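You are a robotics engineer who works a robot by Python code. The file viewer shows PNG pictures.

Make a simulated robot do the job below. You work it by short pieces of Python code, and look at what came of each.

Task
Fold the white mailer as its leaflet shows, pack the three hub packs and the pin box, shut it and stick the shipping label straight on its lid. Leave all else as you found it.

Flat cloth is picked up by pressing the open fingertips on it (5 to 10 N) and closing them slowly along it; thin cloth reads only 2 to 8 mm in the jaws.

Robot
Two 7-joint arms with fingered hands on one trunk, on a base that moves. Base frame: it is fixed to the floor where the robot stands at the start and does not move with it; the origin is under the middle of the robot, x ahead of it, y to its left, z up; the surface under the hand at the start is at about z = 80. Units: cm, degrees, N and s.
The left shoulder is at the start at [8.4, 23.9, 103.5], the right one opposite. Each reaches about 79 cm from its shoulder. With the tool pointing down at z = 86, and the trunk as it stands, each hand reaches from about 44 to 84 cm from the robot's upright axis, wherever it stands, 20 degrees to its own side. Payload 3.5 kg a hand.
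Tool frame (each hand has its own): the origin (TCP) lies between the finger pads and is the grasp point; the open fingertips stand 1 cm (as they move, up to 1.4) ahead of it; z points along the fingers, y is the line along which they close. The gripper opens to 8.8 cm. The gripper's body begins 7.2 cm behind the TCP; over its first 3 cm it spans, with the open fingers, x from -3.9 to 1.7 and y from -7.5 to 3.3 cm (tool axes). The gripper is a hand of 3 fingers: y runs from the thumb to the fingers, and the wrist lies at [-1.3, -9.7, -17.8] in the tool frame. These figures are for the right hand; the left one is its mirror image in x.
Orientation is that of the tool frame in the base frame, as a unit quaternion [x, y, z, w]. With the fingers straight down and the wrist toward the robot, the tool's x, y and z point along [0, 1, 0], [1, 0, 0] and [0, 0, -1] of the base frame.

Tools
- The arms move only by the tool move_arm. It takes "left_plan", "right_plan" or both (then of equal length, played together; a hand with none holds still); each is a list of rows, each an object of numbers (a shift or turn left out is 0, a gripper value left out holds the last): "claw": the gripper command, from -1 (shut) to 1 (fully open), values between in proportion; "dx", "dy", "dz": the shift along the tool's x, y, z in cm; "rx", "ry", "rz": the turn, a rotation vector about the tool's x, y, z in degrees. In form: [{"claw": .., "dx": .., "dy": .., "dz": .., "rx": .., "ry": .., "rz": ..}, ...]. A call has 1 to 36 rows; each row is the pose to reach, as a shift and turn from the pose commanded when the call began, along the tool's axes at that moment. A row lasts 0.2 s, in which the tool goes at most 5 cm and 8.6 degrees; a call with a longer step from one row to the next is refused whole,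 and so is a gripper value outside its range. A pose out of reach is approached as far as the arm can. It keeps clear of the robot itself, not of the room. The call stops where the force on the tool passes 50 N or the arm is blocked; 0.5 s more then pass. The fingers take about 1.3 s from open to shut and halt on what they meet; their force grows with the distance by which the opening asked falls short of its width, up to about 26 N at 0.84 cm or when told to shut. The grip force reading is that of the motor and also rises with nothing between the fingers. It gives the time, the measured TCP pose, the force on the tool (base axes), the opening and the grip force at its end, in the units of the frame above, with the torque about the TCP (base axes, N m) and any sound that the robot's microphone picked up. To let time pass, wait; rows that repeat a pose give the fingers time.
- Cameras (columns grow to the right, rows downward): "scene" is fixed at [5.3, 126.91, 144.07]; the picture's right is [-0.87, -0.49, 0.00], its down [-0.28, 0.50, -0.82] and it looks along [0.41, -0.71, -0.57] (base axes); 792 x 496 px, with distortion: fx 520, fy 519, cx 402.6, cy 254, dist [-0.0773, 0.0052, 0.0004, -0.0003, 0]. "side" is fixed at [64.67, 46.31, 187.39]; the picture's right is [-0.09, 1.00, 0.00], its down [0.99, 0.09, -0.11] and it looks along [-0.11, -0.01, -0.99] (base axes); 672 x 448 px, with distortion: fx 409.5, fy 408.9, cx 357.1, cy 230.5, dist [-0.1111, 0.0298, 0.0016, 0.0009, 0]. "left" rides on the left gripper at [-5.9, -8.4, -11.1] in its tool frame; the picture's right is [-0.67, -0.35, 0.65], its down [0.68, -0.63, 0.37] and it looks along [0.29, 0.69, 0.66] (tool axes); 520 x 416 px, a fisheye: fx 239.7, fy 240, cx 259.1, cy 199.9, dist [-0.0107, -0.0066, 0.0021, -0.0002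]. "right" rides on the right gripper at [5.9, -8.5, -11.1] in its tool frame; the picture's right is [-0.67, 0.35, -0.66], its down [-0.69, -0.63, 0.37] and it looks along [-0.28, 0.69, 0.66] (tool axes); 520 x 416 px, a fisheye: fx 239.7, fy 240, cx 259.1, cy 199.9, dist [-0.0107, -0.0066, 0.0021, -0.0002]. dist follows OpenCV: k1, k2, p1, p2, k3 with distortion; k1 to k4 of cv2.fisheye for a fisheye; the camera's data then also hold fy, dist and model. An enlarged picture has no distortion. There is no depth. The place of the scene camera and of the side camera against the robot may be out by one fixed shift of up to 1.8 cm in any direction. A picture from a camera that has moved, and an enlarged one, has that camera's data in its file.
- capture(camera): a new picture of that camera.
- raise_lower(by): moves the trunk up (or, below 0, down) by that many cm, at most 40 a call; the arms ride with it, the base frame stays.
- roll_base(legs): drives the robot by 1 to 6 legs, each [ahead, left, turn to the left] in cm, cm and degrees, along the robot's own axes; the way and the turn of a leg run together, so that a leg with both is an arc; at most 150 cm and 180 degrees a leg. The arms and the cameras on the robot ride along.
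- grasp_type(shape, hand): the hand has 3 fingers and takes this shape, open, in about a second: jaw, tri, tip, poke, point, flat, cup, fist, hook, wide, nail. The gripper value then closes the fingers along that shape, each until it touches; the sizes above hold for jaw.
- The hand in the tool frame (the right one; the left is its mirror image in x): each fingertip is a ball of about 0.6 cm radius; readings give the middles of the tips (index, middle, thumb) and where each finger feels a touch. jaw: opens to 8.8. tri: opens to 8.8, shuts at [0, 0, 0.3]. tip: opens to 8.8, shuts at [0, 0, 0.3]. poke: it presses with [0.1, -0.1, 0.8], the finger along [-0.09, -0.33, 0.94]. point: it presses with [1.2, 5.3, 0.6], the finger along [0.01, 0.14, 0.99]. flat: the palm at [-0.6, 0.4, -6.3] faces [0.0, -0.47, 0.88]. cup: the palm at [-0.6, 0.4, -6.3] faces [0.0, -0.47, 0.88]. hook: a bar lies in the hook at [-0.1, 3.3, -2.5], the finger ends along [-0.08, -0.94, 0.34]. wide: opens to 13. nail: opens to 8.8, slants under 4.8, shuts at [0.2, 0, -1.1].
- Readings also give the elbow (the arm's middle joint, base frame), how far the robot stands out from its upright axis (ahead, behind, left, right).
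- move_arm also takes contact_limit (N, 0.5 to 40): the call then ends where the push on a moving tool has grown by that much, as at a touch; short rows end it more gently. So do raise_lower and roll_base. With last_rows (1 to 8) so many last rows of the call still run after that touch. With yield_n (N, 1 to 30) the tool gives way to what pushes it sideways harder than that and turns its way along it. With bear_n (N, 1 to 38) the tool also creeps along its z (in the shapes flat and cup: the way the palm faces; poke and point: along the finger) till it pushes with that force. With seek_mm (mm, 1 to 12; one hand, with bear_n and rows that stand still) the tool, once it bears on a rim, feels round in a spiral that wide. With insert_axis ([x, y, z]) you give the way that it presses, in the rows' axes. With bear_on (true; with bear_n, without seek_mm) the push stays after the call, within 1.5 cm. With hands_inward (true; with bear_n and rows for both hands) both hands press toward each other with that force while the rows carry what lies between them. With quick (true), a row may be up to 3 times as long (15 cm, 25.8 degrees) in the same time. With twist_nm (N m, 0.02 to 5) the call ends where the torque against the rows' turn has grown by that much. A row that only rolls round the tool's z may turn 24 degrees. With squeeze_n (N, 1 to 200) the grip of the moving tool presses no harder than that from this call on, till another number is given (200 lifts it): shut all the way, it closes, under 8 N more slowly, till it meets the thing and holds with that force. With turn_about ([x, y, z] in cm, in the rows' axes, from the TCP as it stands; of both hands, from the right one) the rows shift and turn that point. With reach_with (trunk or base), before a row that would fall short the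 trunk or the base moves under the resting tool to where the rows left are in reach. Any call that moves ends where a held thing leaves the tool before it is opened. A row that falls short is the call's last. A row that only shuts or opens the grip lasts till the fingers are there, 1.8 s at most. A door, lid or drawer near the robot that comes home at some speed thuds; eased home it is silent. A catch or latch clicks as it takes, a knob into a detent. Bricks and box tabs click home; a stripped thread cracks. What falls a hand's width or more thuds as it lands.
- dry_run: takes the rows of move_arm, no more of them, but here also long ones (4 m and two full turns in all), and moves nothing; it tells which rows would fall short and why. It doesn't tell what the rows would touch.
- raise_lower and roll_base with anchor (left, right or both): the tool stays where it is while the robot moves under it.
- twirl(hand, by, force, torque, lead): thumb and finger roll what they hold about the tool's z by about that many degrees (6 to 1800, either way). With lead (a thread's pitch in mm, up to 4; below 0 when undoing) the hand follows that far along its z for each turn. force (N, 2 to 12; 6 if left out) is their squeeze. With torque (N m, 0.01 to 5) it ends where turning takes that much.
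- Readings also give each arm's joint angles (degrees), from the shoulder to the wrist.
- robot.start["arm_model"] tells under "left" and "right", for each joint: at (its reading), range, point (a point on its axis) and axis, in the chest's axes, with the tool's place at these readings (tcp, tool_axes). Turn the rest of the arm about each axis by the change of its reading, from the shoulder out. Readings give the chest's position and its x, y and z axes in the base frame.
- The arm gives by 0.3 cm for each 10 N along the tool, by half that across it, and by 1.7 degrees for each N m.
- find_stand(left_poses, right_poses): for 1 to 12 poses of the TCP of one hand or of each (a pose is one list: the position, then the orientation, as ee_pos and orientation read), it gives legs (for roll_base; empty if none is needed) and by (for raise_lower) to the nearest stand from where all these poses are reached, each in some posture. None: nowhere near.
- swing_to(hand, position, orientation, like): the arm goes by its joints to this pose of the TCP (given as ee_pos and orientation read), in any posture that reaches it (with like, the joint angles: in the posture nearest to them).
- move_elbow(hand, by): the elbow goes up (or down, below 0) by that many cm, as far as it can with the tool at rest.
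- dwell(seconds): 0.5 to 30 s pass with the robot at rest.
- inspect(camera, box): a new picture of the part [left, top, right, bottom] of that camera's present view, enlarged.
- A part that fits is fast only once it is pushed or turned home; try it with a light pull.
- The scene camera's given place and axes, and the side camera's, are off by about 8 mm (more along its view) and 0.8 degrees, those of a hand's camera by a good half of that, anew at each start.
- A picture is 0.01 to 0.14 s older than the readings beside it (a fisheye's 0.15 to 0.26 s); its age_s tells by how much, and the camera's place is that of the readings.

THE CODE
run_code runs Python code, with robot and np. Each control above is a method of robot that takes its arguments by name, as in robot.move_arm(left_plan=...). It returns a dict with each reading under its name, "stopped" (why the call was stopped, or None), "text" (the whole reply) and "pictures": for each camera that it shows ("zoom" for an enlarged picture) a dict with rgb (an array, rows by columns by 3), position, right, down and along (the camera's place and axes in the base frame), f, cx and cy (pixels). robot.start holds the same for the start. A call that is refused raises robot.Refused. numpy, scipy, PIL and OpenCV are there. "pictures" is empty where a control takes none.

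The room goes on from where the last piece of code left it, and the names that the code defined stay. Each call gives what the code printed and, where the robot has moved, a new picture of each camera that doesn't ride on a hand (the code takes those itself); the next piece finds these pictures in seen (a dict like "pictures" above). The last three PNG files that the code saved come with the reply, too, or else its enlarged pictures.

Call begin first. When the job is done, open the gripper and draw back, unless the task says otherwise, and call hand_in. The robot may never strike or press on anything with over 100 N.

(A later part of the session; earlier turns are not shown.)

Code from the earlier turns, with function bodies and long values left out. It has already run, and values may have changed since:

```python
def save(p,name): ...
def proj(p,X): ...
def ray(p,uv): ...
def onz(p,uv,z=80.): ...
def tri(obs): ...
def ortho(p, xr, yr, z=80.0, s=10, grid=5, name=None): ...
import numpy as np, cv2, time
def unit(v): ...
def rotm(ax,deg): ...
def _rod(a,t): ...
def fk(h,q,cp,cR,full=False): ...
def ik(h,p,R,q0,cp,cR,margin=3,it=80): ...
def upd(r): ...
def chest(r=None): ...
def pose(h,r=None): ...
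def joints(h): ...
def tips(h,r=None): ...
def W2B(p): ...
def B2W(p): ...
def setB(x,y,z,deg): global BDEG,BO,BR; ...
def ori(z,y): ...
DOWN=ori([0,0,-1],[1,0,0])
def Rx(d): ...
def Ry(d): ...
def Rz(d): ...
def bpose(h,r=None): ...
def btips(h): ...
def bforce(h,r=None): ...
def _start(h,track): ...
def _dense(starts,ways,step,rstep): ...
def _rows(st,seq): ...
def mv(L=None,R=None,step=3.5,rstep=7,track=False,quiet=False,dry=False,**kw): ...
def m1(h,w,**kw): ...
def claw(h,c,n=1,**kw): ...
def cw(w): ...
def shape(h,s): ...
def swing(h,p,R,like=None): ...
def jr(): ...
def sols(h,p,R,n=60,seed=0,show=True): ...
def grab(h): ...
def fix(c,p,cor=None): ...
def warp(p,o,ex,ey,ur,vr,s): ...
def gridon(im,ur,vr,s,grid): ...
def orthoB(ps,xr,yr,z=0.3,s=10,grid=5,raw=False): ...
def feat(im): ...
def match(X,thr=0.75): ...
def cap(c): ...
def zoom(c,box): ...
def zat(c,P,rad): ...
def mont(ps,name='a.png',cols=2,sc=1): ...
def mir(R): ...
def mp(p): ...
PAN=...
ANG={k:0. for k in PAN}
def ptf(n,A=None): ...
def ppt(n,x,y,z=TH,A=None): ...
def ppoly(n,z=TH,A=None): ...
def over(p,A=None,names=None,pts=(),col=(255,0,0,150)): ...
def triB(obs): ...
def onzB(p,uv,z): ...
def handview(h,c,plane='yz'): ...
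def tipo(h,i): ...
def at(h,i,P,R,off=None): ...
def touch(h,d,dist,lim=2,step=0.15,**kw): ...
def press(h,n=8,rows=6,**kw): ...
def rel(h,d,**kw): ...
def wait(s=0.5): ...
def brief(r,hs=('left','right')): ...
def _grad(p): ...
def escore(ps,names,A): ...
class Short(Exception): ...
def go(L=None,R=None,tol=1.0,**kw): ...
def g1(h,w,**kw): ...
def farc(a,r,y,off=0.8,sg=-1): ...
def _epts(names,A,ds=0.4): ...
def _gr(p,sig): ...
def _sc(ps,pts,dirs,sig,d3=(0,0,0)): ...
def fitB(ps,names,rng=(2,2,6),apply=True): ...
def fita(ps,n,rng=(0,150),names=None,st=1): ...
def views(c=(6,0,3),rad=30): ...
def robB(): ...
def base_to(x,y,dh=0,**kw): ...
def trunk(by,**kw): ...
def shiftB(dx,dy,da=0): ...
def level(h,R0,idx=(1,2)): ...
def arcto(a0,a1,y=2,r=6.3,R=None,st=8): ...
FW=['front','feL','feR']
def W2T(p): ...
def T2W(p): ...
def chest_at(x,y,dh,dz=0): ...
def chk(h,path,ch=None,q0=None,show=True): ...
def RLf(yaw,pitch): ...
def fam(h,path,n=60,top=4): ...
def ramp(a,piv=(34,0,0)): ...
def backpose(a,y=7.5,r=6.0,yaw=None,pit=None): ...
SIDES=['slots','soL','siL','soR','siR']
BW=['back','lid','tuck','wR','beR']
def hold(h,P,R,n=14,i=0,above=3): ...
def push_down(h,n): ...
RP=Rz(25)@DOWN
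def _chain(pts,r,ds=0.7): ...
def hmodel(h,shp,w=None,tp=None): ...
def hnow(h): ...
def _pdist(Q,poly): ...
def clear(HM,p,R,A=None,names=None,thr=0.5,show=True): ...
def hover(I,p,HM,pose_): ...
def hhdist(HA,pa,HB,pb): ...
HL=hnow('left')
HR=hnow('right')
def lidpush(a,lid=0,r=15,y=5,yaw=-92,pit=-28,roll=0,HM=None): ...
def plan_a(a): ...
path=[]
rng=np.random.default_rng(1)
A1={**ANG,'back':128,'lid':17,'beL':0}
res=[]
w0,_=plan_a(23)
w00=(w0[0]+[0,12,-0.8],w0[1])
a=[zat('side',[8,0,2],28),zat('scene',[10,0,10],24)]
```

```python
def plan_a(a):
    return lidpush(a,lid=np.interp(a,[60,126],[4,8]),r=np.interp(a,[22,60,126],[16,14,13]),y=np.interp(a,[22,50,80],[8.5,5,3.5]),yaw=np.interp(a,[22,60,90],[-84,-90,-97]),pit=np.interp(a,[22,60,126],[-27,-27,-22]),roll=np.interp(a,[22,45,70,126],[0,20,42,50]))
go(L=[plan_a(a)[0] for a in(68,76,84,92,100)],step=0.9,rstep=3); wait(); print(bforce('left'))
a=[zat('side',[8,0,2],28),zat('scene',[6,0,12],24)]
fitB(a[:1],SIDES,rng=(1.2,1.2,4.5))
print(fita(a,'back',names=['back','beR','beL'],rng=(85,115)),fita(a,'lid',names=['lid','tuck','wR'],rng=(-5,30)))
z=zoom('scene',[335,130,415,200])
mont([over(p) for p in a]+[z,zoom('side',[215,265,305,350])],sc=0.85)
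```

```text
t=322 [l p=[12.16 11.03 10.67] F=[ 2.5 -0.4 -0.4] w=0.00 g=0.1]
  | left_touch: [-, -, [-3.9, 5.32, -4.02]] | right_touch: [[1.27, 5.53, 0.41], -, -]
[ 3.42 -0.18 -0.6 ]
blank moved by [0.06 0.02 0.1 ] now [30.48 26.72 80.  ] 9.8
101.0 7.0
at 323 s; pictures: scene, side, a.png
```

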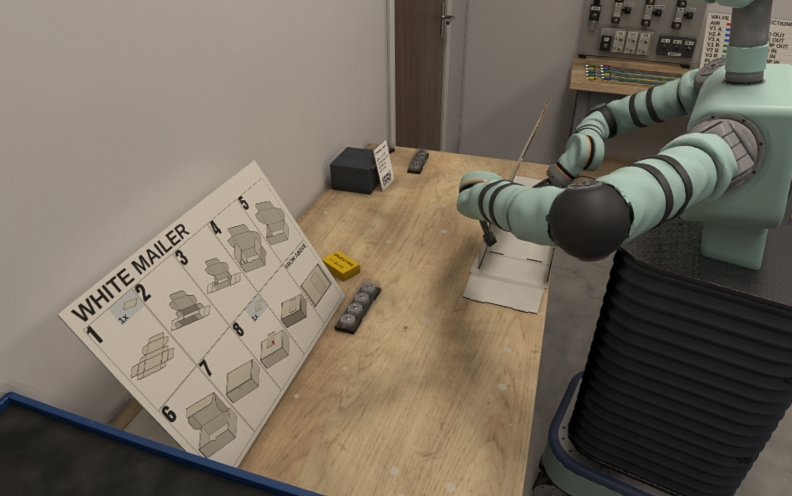

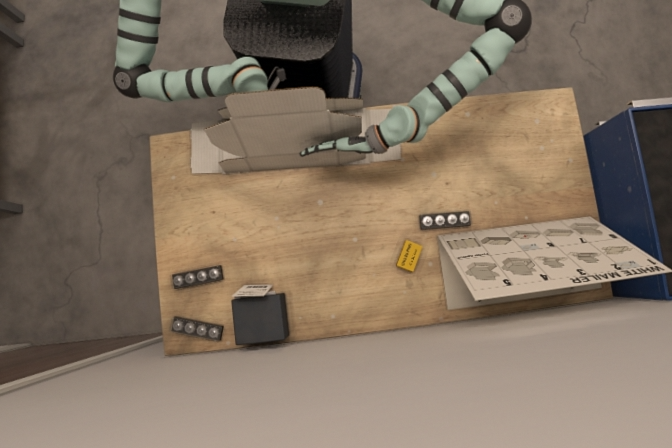

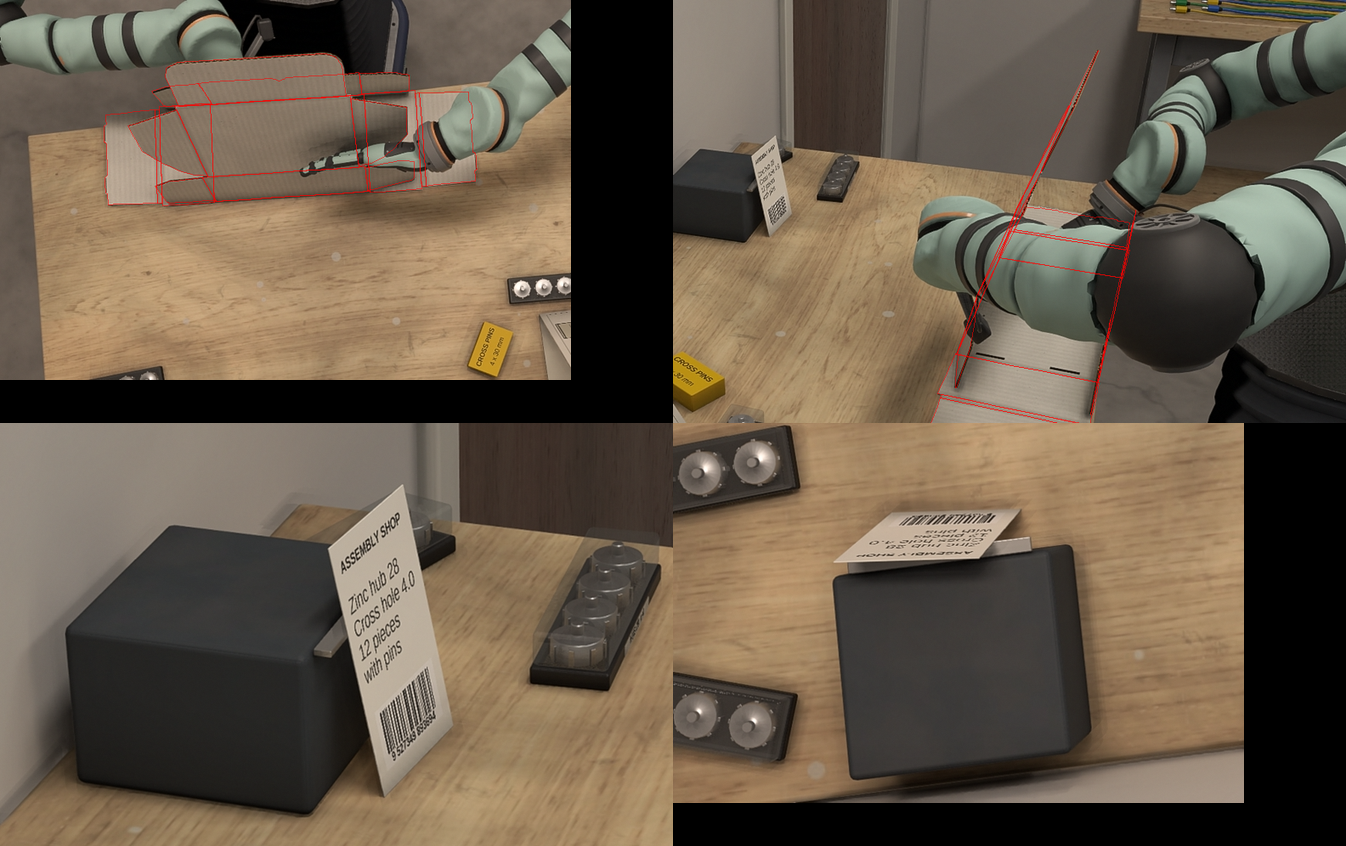

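```python
go(L=[plan_a(a)[0] for a in(92,84,76,68,60)],step=1.2,rstep=4); wait()
a=[zat('side',[8,0,2],28),zat('scene',[6,0,12],24)]
print(fita(a,'back',names=BW,rng=(55,90)),fita(a,'lid',names=['lid','tuck','wR'],rng=(-8,20)),fita(a,'beL',rng=(-10,30)))
rng=np.random.default_rng(1); A1={**ANG,'back':129,'lid':10,'beL':0}
res=[]
for k in range(3000):
    P=np.array([rng.uniform(-2,3),rng.uniform(-10,0),0.8]); yaw,pit,rol=rng.uniform(0,80),rng.uniform(-14,5),rng.uniform(-10,18)
    R=Rz(yaw)@Ry(pit)@Rx(rol)@DOWN; p,_=at('right',0,P,R); H,nm=HR; m=nm!='index'
    if ((H[m,:3]@R.T+p)[:,2]-H[m,3]).min()<0.9: continue
    c=min(v[0] for n,v in clear(HR,p,R,A1,names=['lid','back','tuck','wR','beR','front','feR'],show=False).items() if n!='table')
    if c>0.4: res.append((round(min(P[0]+6.5,(P[1]+11.85)*2),1),round(c,1),P.round(1),round(yaw),round(pit),round(rol)))
res.sort(key=lambda t:-t[0]); print(len(res))
for r_ in res[:10]: print(r_)
mont([over(p) for p in a],sc=0.7)
```

```text
t=325 [l p=[19.3  11.73  6.12] F=[-0.   0.5  1. ] w=0.00 g=0.0]
  | right_touch: [[1.37, 5.58, 0.34], -, -]
58.0 7.0 13.0
22
(np.float64(6.2), np.float64(0.5), array([-0.3, -8.1,  0.8]), 53, -11, 17)
(np.float64(6.2), np.float64(0.5), array([ 1.1, -8.8,  0.8]), 30, -9, 17)
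(np.float64(5.7), np.float64(1.0), array([-0.8, -8.8,  0.8]), 62, -14, -6)
(np.float64(5.6), np.float64(0.6), array([-0.6, -9.1,  0.8]), 54, -9, 17)
(np.float64(5.5), np.float64(0.5), array([-1. , -8.4,  0.8]), 61, -12, 2)
(np.float64(5.3), np.float64(0.4), array([ 1. , -9.2,  0.8]), 47, -13, 4)
(np.float64(5.3), np.float64(0.8), array([-1.2, -7.4,  0.8]), 51, -12, 16)
(np.float64(5.3), np.float64(0.9), array([-1.2, -8.6,  0.8]), 63, -13, -2)
(np.float64(5.2), np.float64(0.6), array([ 1.7, -9.2,  0.8]), 32, -12, 10)
(np.float64(5.2), np.float64(0.7), array([-0.9, -9.3,  0.8]), 40, -4, 16)
at 325 s; pictures: scene, side, a.png
```

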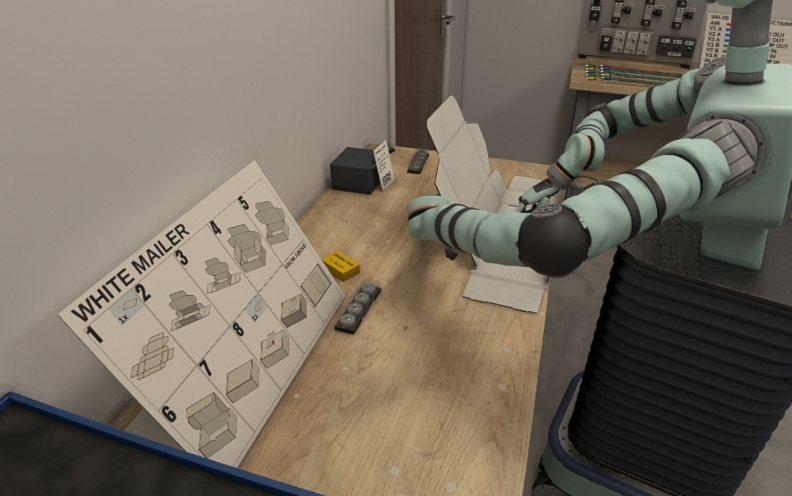

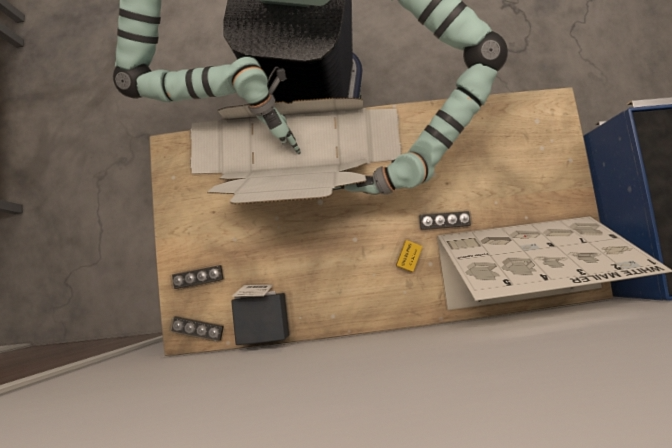

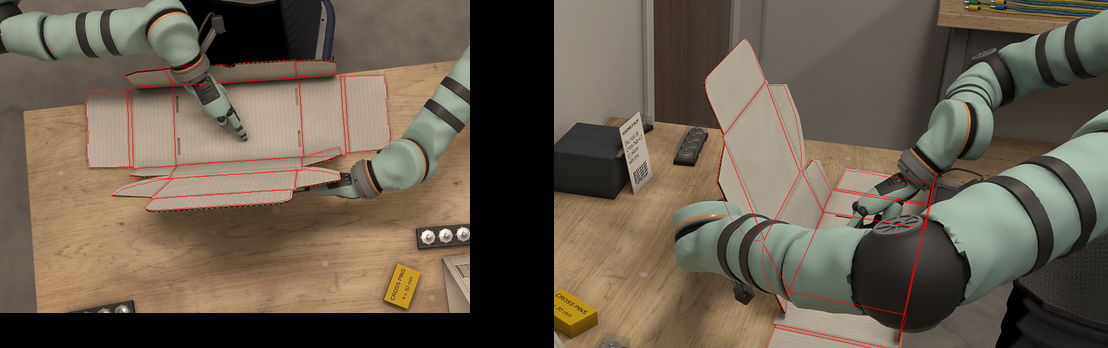

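```python
RP2=Rz(60)@Ry(-13)@DOWN
rel('right',[0,0,2.5],quiet=True)
w=at('right',0,[-0.8,-8.7,3.2],RP2); clear(HR,*w,ANG,thr=1.5)
go(R=[w],quiet=True); hold('right',[-0.8,-8.7,0],RP2,14,above=2)
def plan_b(a):
    return lidpush(a,lid=np.interp(a,[60,126],[7,9]),r=np.interp(a,[22,60,126],[16,14,13]),y=np.interp(a,[60,85],[4.5,1.5]),yaw=np.interp(a,[22,60,90],[-84,-90,-98]),pit=np.interp(a,[22,60,126],[-27,-27,-20]),roll=np.interp(a,[22,45,70,126],[0,20,42,48]))
chk('left',[plan_b(a)[0] for a in(70,100,130)])
go(L=[plan_b(a)[0] for a in(68,76,84,92,100,108)],step=0.9,rstep=3); wait(); print(bforce('left'))
a=[zat('side',[4,0,2],28),zat('scene',[2,0,12],24)]
fitB(a[:1],['siL','siR','soL','soR'],rng=(1.2,1.2,4.5))
print(fita(a,'back',names=BW,rng=(95,120)))
mont([over(p) for p in a],sc=0.8)
```

```text
t=335 [r p=[ -2.28 -13.75  -0.62] F=[-0.3 -1.3 12. ] w=0.01 g=0.0]
  | right_touch: [[1.2, 5.31, 0.22], -, -]
   tips [[-0.7, -8.66, 0.79], [-2.4, -15.68, 3.91], [-2.56, -11.31, 2.15]]
  e=0.0 mg=43 [ 53.  77. -60. 101. -31.  28.  42.] elbow [-9. 45. 27.] wrist [12. 27. 18.]
  e=0.0 mg=24 [ 65.  87. -73. 120. -38.  13.  58.] elbow [-10.  46.  33.] wrist [ 6. 25. 22.]
  e=0.0 mg=7 [ 75.  93. -94. 137. -37.  -8.  61.] elbow [-11.  47.  36.] wrist [-3. 24. 21.]
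t=339 [l p=[10.45  8.97 11.16] F=[1.5 0.  1.6] w=0.00 g=0.0]
  | left_touch: [-, -, [-4.01, 5.3, -4.01]] | right_touch: [[1.24, 5.18, 0.34], -, -]
[1.94 0.68 0.2 ]
blank moved by [ 0.17 -0.38 -0.4 ] now [30.71 26.38 80.  ] 9.39
109.0
at 340 s; pictures: scene, side, a.png
```

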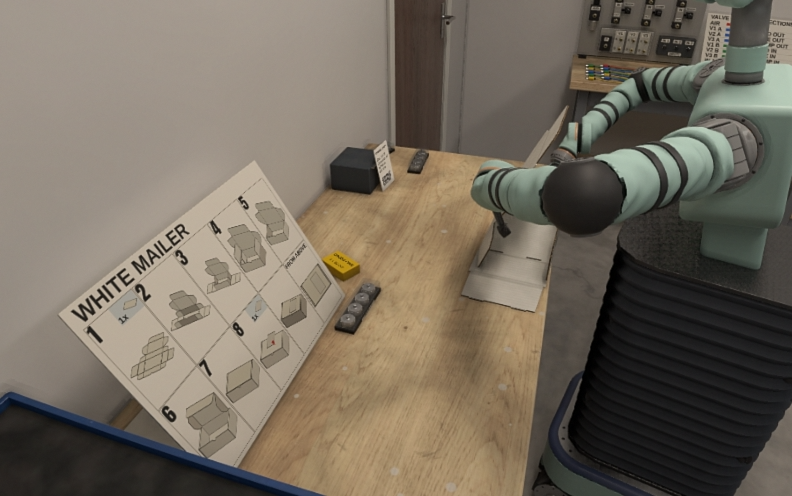

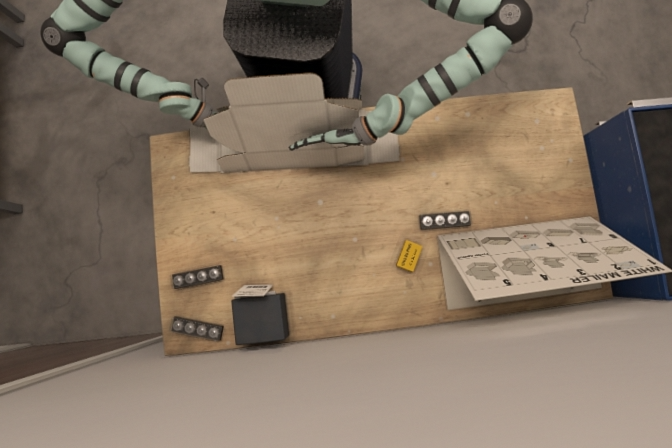

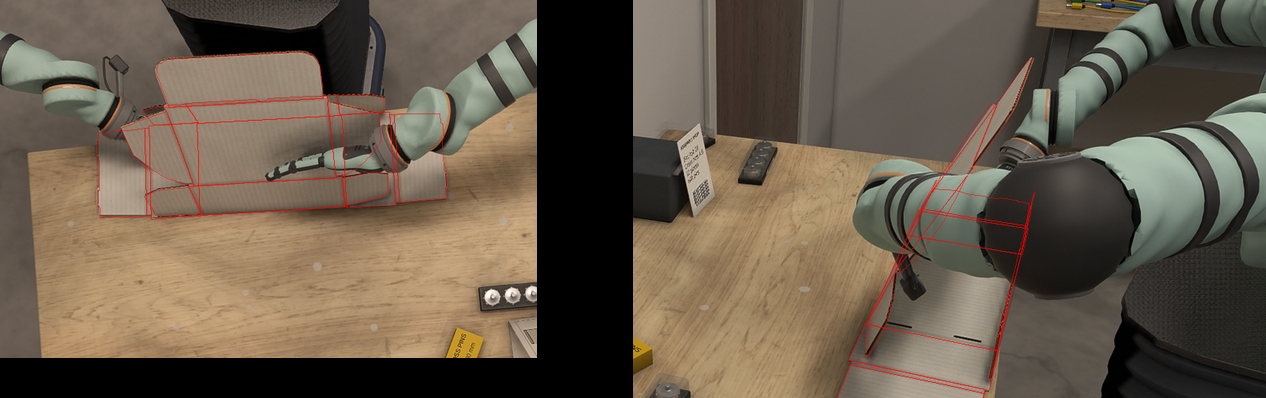

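```python
for a_ in(118,127): w,A=plan_b(a_); clear(HL,*w,A,thr=1.0)
go(L=[plan_b(a)[0] for a in(114,120,127)],step=0.7,rstep=3); wait(); print(bforce('left'),bforce('right'))
a=[zat('side',[0,0,2],28),zat('scene',[0,0,10],24)]
print('held',fita(a,'back',names=BW,rng=(110,140)),fita(a,'lid',names=['lid','tuck','wR'],rng=(-5,25))); o=[over(p) for p in a]
go(L=[plan_b(a)[0] for a in(120,112,104,96,88,80,74)],step=1.0,rstep=3); wait()
a=[zat('side',[4,0,2],28),zat('scene',[4,0,12],24)]
fitB(a[:1],SIDES,rng=(1.2,1.2,4.5))
print('free',fita(a,'back',names=['back','beR','beL'],rng=(70,110)),fita(a,'lid',names=['lid','tuck','wR'],rng=(-8,20)),fita(a,'beL',rng=(-10,30)))
mont(o+[over(p) for p in a],sc=0.8)
```

```text
lid:thumb 0.0, wL:thumb 0.9
    lid:thumb -0.0, wL:thumb 0.9
t=342 [l p=[ 5.53  9.38 10.01] F=[ 1.6 -0.8  1.1] w=0.00 g=0.0]
  | left_touch: [-, -, [-3.99, 5.28, -4.05]] | right_touch: [[1.23, 5.25, 0.25], -, -]
[ 1.55 -1.07  0.4 ] [ 0.15 -0.33 10.9 ]
held 129.0 9.0
t=346 [l p=[17.22 10.2   9.12] F=[-0.4 -0.1 -0.1] w=0.00 g=0.1]
  | right_touch: [[1.19, 5.33, 0.32], -, -]
blank moved by [-0.31 -0.1  -0.33] now [30.42 26.23 80.  ] 9.07
free 74.0 1.0 11.0
at 346 s; pictures: scene, side, a.png
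```

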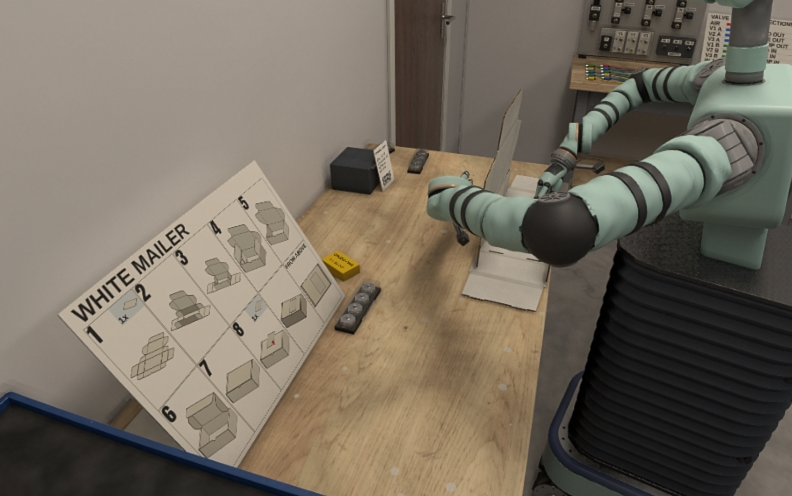

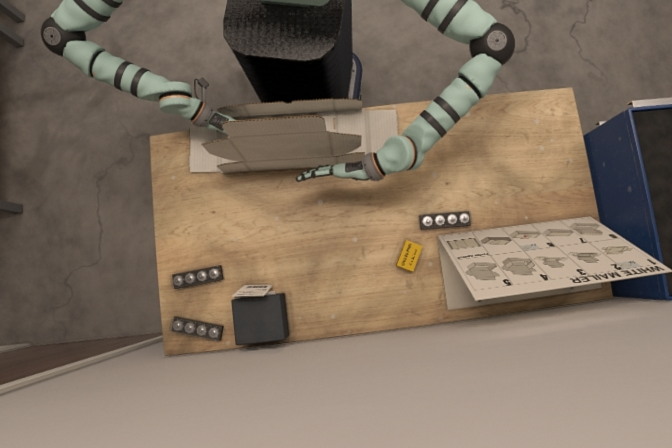

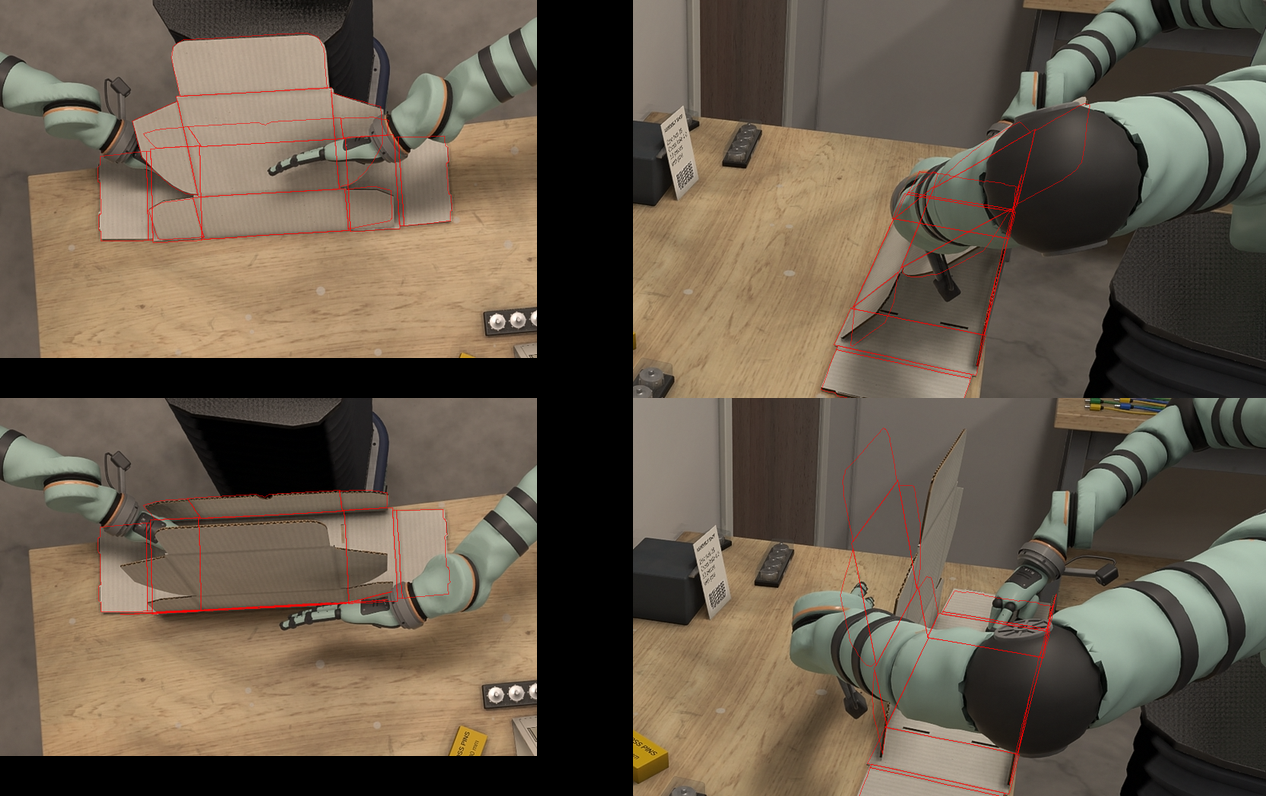

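```python
p,R=bpose('left'); go(L=[(p+[0,18,2],R),([2,34,20],RLf(-85,-10))]); rel('right',[0,0,1.5],quiet=True); wait()
def fit2(ps,n1,r1,n2,r2,names,st=1):
    best=max((_sc(ps,*_epts(names,{**ANG,n1:a,n2:b}),1.2),a,b) for a in np.arange(r1[0],r1[1]+.1,st) for b in np.arange(r2[0],r2[1]+.1,st))
    ANG[n1],ANG[n2]=float(best[1]),float(best[2]); return ANG[n1],ANG[n2]
a=[zat('side',[0,0,2],26),zat('scene',[4,0,12],22),cap('left'),cap('right')]
fitB(a[:3],SIDES,rng=(.8,.8,3))
print(fit2(a[:3],'back',(84,102),'lid',(-4,14),['back','beR','lid','tuck','wR','wL']),fita(a[:3],'beL',rng=(-10,30)),fita(a[:3],'front',names=FW,rng=(84,96),st=.5))
mont([over(p) for p in a])
```

```text
t=350 [l p=[ 1.95 33.93 19.91] F=[0.1 0.5 0.7] w=0.00 g=0.1]
  | right_touch: [[1.18, 5.26, 0.32], -, -]
blank moved by [ 0.15 -0.01 -0.05] now [30.57 26.24 80.  ] 9.02
(93.0, 1.0) 9.0 91.5
at 351 s; pictures: scene, side, a.png
```

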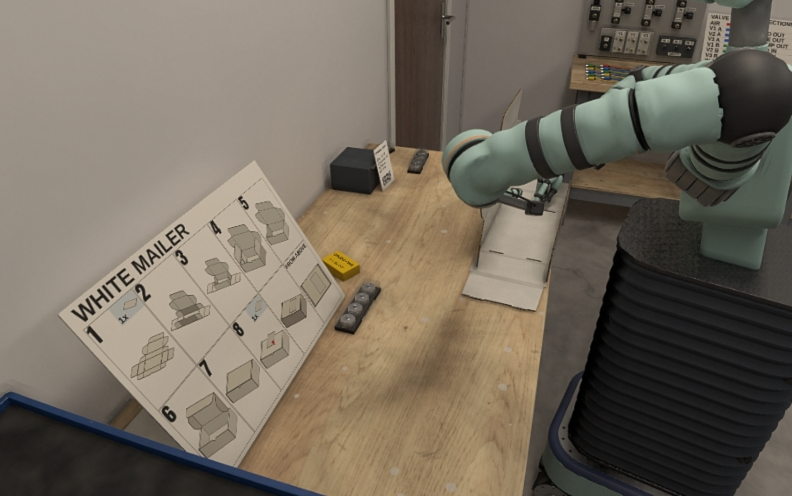

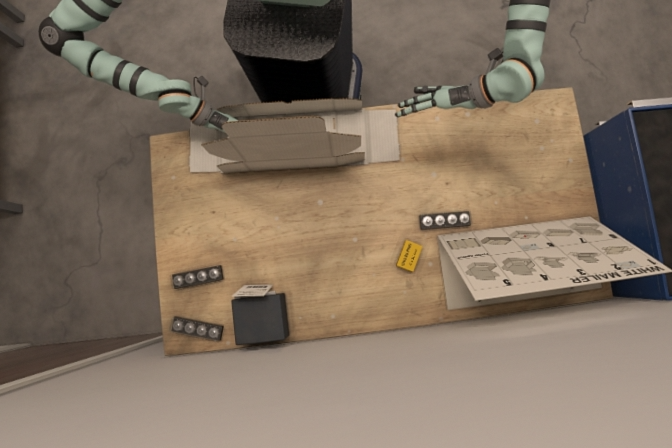

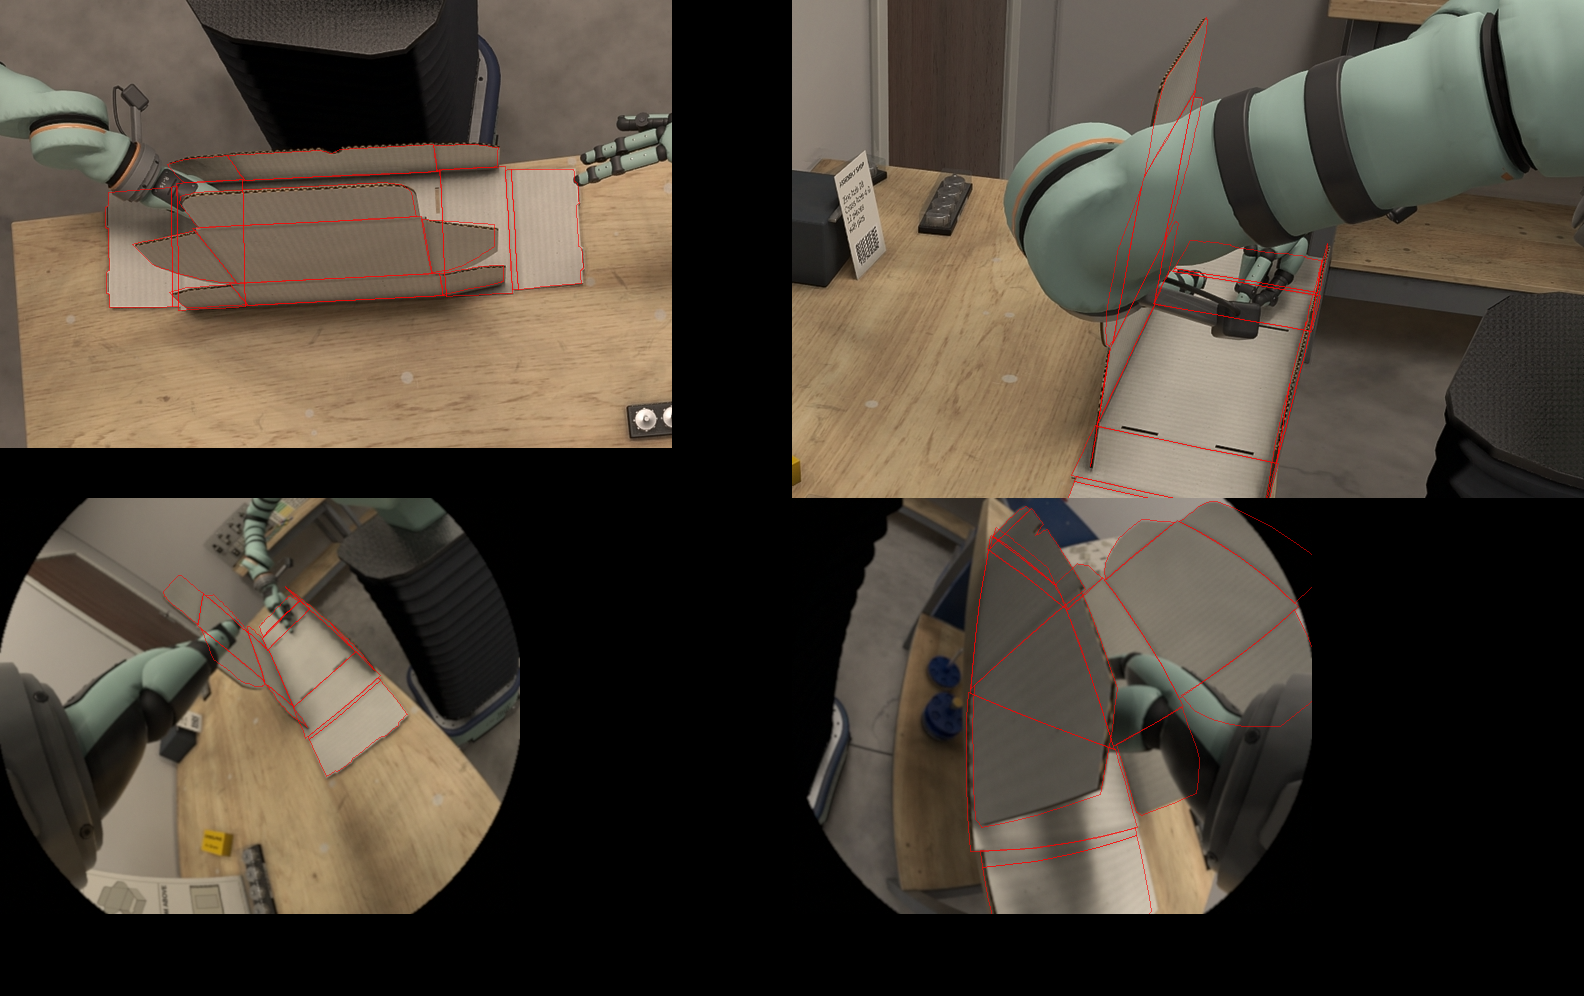

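```python
lib=r'''
def pushpose(h,HM,n,A,i,x,y,R,gap=0.,parts=None):
    """tool pose with tip i over flat point (x,y) of panel n, the hand just touching its outer face"""
    Rp,t=ptf(n,A); p,_=at(h,i,ppt(n,x,y,-0.5,A),R); H=HM[0] if parts is None else HM[0][np.isin(HM[1],parts)]
    X0=(H[:,:3]@R.T+p-t)@Rp
    for d in np.arange(0,8,0.04):
        Q=X0-[0,0,d]; dist,ins,dz=_pdist(Q,PAN[n][3])
        if (dist-H[:,3]).min()>=0 and not (ins&(dz>0)).any(): break
    return (p-Rp[:,2]*(d+gap),R)
def RF(h,yaw,pitch=0,roll=0):
    """orientation given for the left hand, mirrored for the right"""
    R=Rx(roll)@Rz(yaw)@Ry(pitch)@DOWN
    return R if h=='left' else mir(R)
def sg(h): return 1 if h=='left' else -1
def oth(h): return 'right' if h=='left' else 'left'
def hold(h,P,R,n=14,i=0,above=3):
    g1(h,at(h,i,np.array(P,float)+[0,0,above],R),quiet=True); g1(h,at(h,i,np.array(P,float)+[0,0,1.3],R),quiet=True)
    return push_down(h,n)
def push_down(h,n):
    p,R=bpose(h); cmd=p.copy()
    for k in range(12):
        f=bforce(h,wait(0.5))[2]
        if abs(f-n)<max(1.5,0.15*n): break
        cmd[2]-=np.clip((n-f)/35,-0.3,0.3); m1(h,(cmd.copy(),R),track=k>0,quiet=True)
    print('hold',h,'F',bforce(h).round(1),'tip',btips(h)[0].round(2))
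def fit2(ps,n1,r1,n2,r2,names,st=1):
    best=max((_sc(ps,*_epts(names,{**ANG,n1:a,n2:b}),1.2),a,b) for a in np.arange(r1[0],r1[1]+.1,st) for b in np.arange(r2[0],r2[1]+.1,st))
    ANG[n1],ANG[n2]=float(best[1]),float(best[2]); return ANG[n1],ANG[n2]
def earpose(h,HM,which,e,gap=0.):
    s=sg(h); n=which+'e'+h[0].upper(); A={**ANG,n:e}
    if which=='f': R=RF(h,np.interp(e,[0,90,125],[-70,-88,-95]),-8); return pushpose(h,HM,n,A,1,-7.65-3.3,s*(11.5+5.6),R,gap),A
    R=RF(h,np.interp(e,[0,60,125],[-92,-85,-72]),-8); return pushpose(h,HM,n,A,0,7.65+3.3,s*(11.5+np.interp(e,[0,70],[5.2,6.2])),R,gap),A
'''
open('lib13.py','w').write(lib); exec(lib)
HL=hnow('left')
for wh in 'fb':
    path=[]
    for e in(0,30,60,90,122):
        w,A=earpose('left',HL,wh,e); path.append(w); print(wh,e,w[0].round(1),end=''); clear(HL,*w,A,thr=1.0)
    chk('left',path[::2])
w=at('right',0,[0,1,0.8],Rz(55)@DOWN); clear(HR,*w,ANG,thr=2); chk('right',[w])
```

```text
f 0 [-12.   24.8   0.6]    feL:middle 0.0
f 30 [-8.4 24.8  0.5]    feL:middle 0.0
f 60 [-5.2 23.3  0.5]    feL:middle 0.0
f 90 [-3.2 20.8  0.4]    feL:middle 0.0
f 122 [-2.6 17.9  0.4]    feL:index 0.0
  e=0.0 mg=3 [  91.  118. -143.  141.   -6.    8.   46.] elbow [-25.  51.  40.] wrist [-15.  37.  17.]
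  e=0.0 mg=15 [  92.  104. -131.  129.  -22.   19.   63.] elbow [-17.  49.  39.] wrist [-6. 35. 17.]
  e=0.0 mg=19 [  96.   90. -128.  124.  -26.   22.   67.] elbow [-10.  46.  38.] wrist [-0. 30. 17.]
b 0 [ 9.6 24.4  0.3]    beL:index 0.0
b 30 [ 6.2 24.5  0.2]    beL:index 0.0
b 60 [ 3. 23.  0.]    beL:index 0.0
b 90 [ 0.9 20.4 -0. ]    beL:middle 0.0
b 122 [-0.1 17.6 -0. ]    beL:middle 0.0
  e=0.0 mg=51 [ 38.  80. -46.  93. -68.  65.  79.] elbow [-13.  48.  26.] wrist [11. 36. 17.]
  e=0.0 mg=32 [ 25.  90. -42. 112. -64.  45.  93.] elbow [-17.  50.  30.] wrist [ 3. 35. 16.]
  e=0.0 mg=16 [ 32.  92. -56. 128. -93.  22. 144.] elbow [-16.  50.  31.] wrist [-3. 30. 16.]
    base:index 0.0, table:index 0.3
  e=0.0 mg=25 [ 69.  40. -75. 119.  64. -66.  52.] elbow [-13. -40.  20.] wrist [ -7. -13.  19.]
at 351 s; pictures: none, as the robot has not moved
```

```python
rel('right',[-1,-2,11],quiet=True)
base_to(-45,0,-2)
print(bpose('left')[0],bpose('right')[0])
RP=Rz(55)@DOWN
go(R=[at('right',0,[-1,0,13],RP)],quiet=True)
hold('right',[0,1,0],RP,16,above=4)
def earfold(h,wh,e0,e1,approach=True):
    HM=hnow(h); s=sg(h)
    w0,_=earpose(h,HM,wh,e0,gap=0.8)
    es=np.linspace(e0,e1,int(np.ceil((e1-e0)/10))+1); path=[earpose(h,HM,wh,e)[0] for e in es]
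    if approach:
        wa=(w0[0]+[0,5*s,0],w0[1]); g1(h,[(wa[0]+[0,0,9],wa[1]),wa,w0],quiet=True)
    g1(h,path,step=0.8,rstep=4,quiet=True); wait(); print('F',bforce(h))
    n=wh+'e'+h[0].upper(); ps=[zat('side',[0,s*10,2],16),zat('scene',[0,s*10,4],14),cap(h),cap(oth(h))]
    print('held',fita(ps,n,rng=(e1-15,e1+10)))
    back=[earpose(h,HM,wh,e)[0] for e in np.linspace(e1,e1-50,6)]; wl=back[-1]
    g1(h,back+[(wl[0]+[0,6*s,2],wl[1])],step=1.2,rstep=5,quiet=True); wait()
    ps=[zat('side',[0,s*10,2],16),zat('scene',[0,s*10,4],14),cap(h),cap(oth(h))]
    print('free',fita(ps,n,rng=(e1-55,e1-10))); return ps
chk('left',[earpose('left',HL,'b',9)[0],earpose('left',HL,'f',0)[0]])
ps=earfold('left','b',9,116)
mont([over(p) for p in ps])
```

```text
robot at [-45.     0.23  -1.92]
[-8.36 39.77 20.14] [-5.91 -9.8  11.29]
hold right F [-0.3 -3.5 14.2] tip [-0.22  1.31  0.66]
  e=0.0 mg=70 [ 55.  61. -51.  74. -81.  79.  75.] elbow [-17.  45.  23.] wrist [10. 37. 17.]
  e=0.0 mg=13 [ 10.  95. -36. 131. -77.  25. 121.] elbow [-33.  53.  32.] wrist [-15.  37.  17.]
F [-1.07  0.27  0.7 ]
held 120.0
free 79.0
at 376 s; pictures: scene, side, a.png
```

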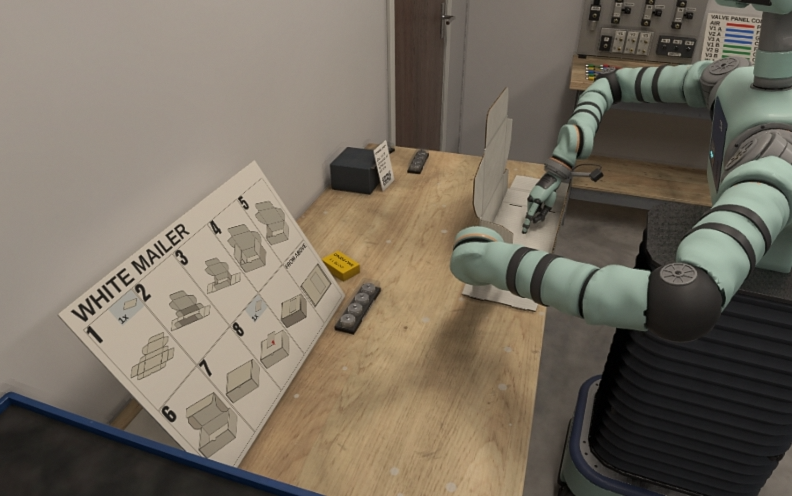

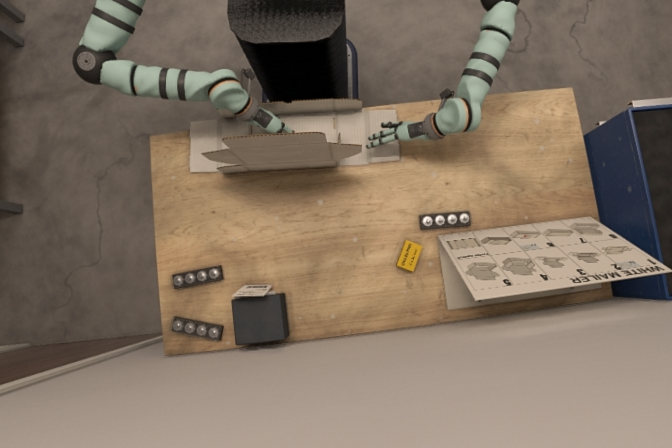

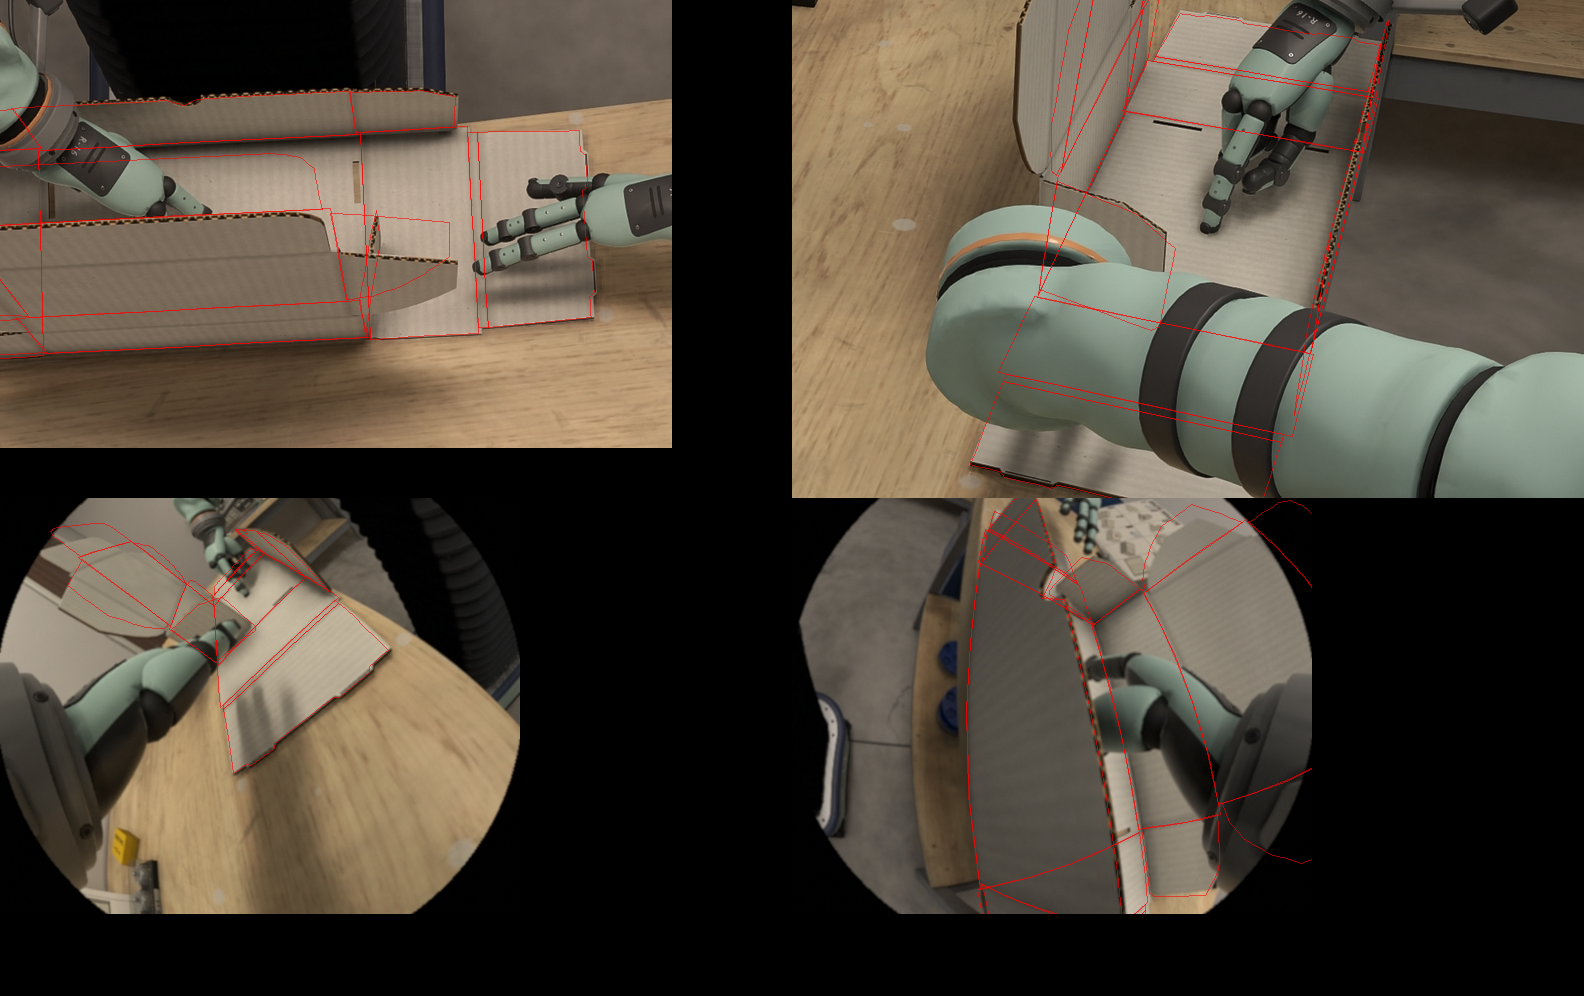

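```python
print(fit2(ps[:3],'back',(82,96),'lid',(-6,6),['back','beR','lid','tuck','wR','wL']),fita(ps,'beL',rng=(65,100)))
ps=earfold('left','b',75,125,approach=False)
print(fit2(ps[:3],'back',(82,96),'lid',(-6,6),['back','beR','lid','tuck','wR','wL']),fita(ps,'beL',rng=(65,100)))
rel('left',[0,6,3],quiet=True)
ps2=earfold('left','f',0,122)
print(fita(ps2,'front',names=['front','feR'],rng=(82,96),st=.5),fita(ps2,'feL',rng=(65,100)))
mont([over(p) for p in ps2])
```

```text
(86.0, 2.0) 80.0
F [ 0.06  1.   -0.1 ]
held 124.0
free 88.0
(82.0, 4.0) 88.0
F [0.73 0.79 0.1 ]
held 121.0
free 80.0
86.0 82.0
at 397 s; pictures: scene, side, a.png
```

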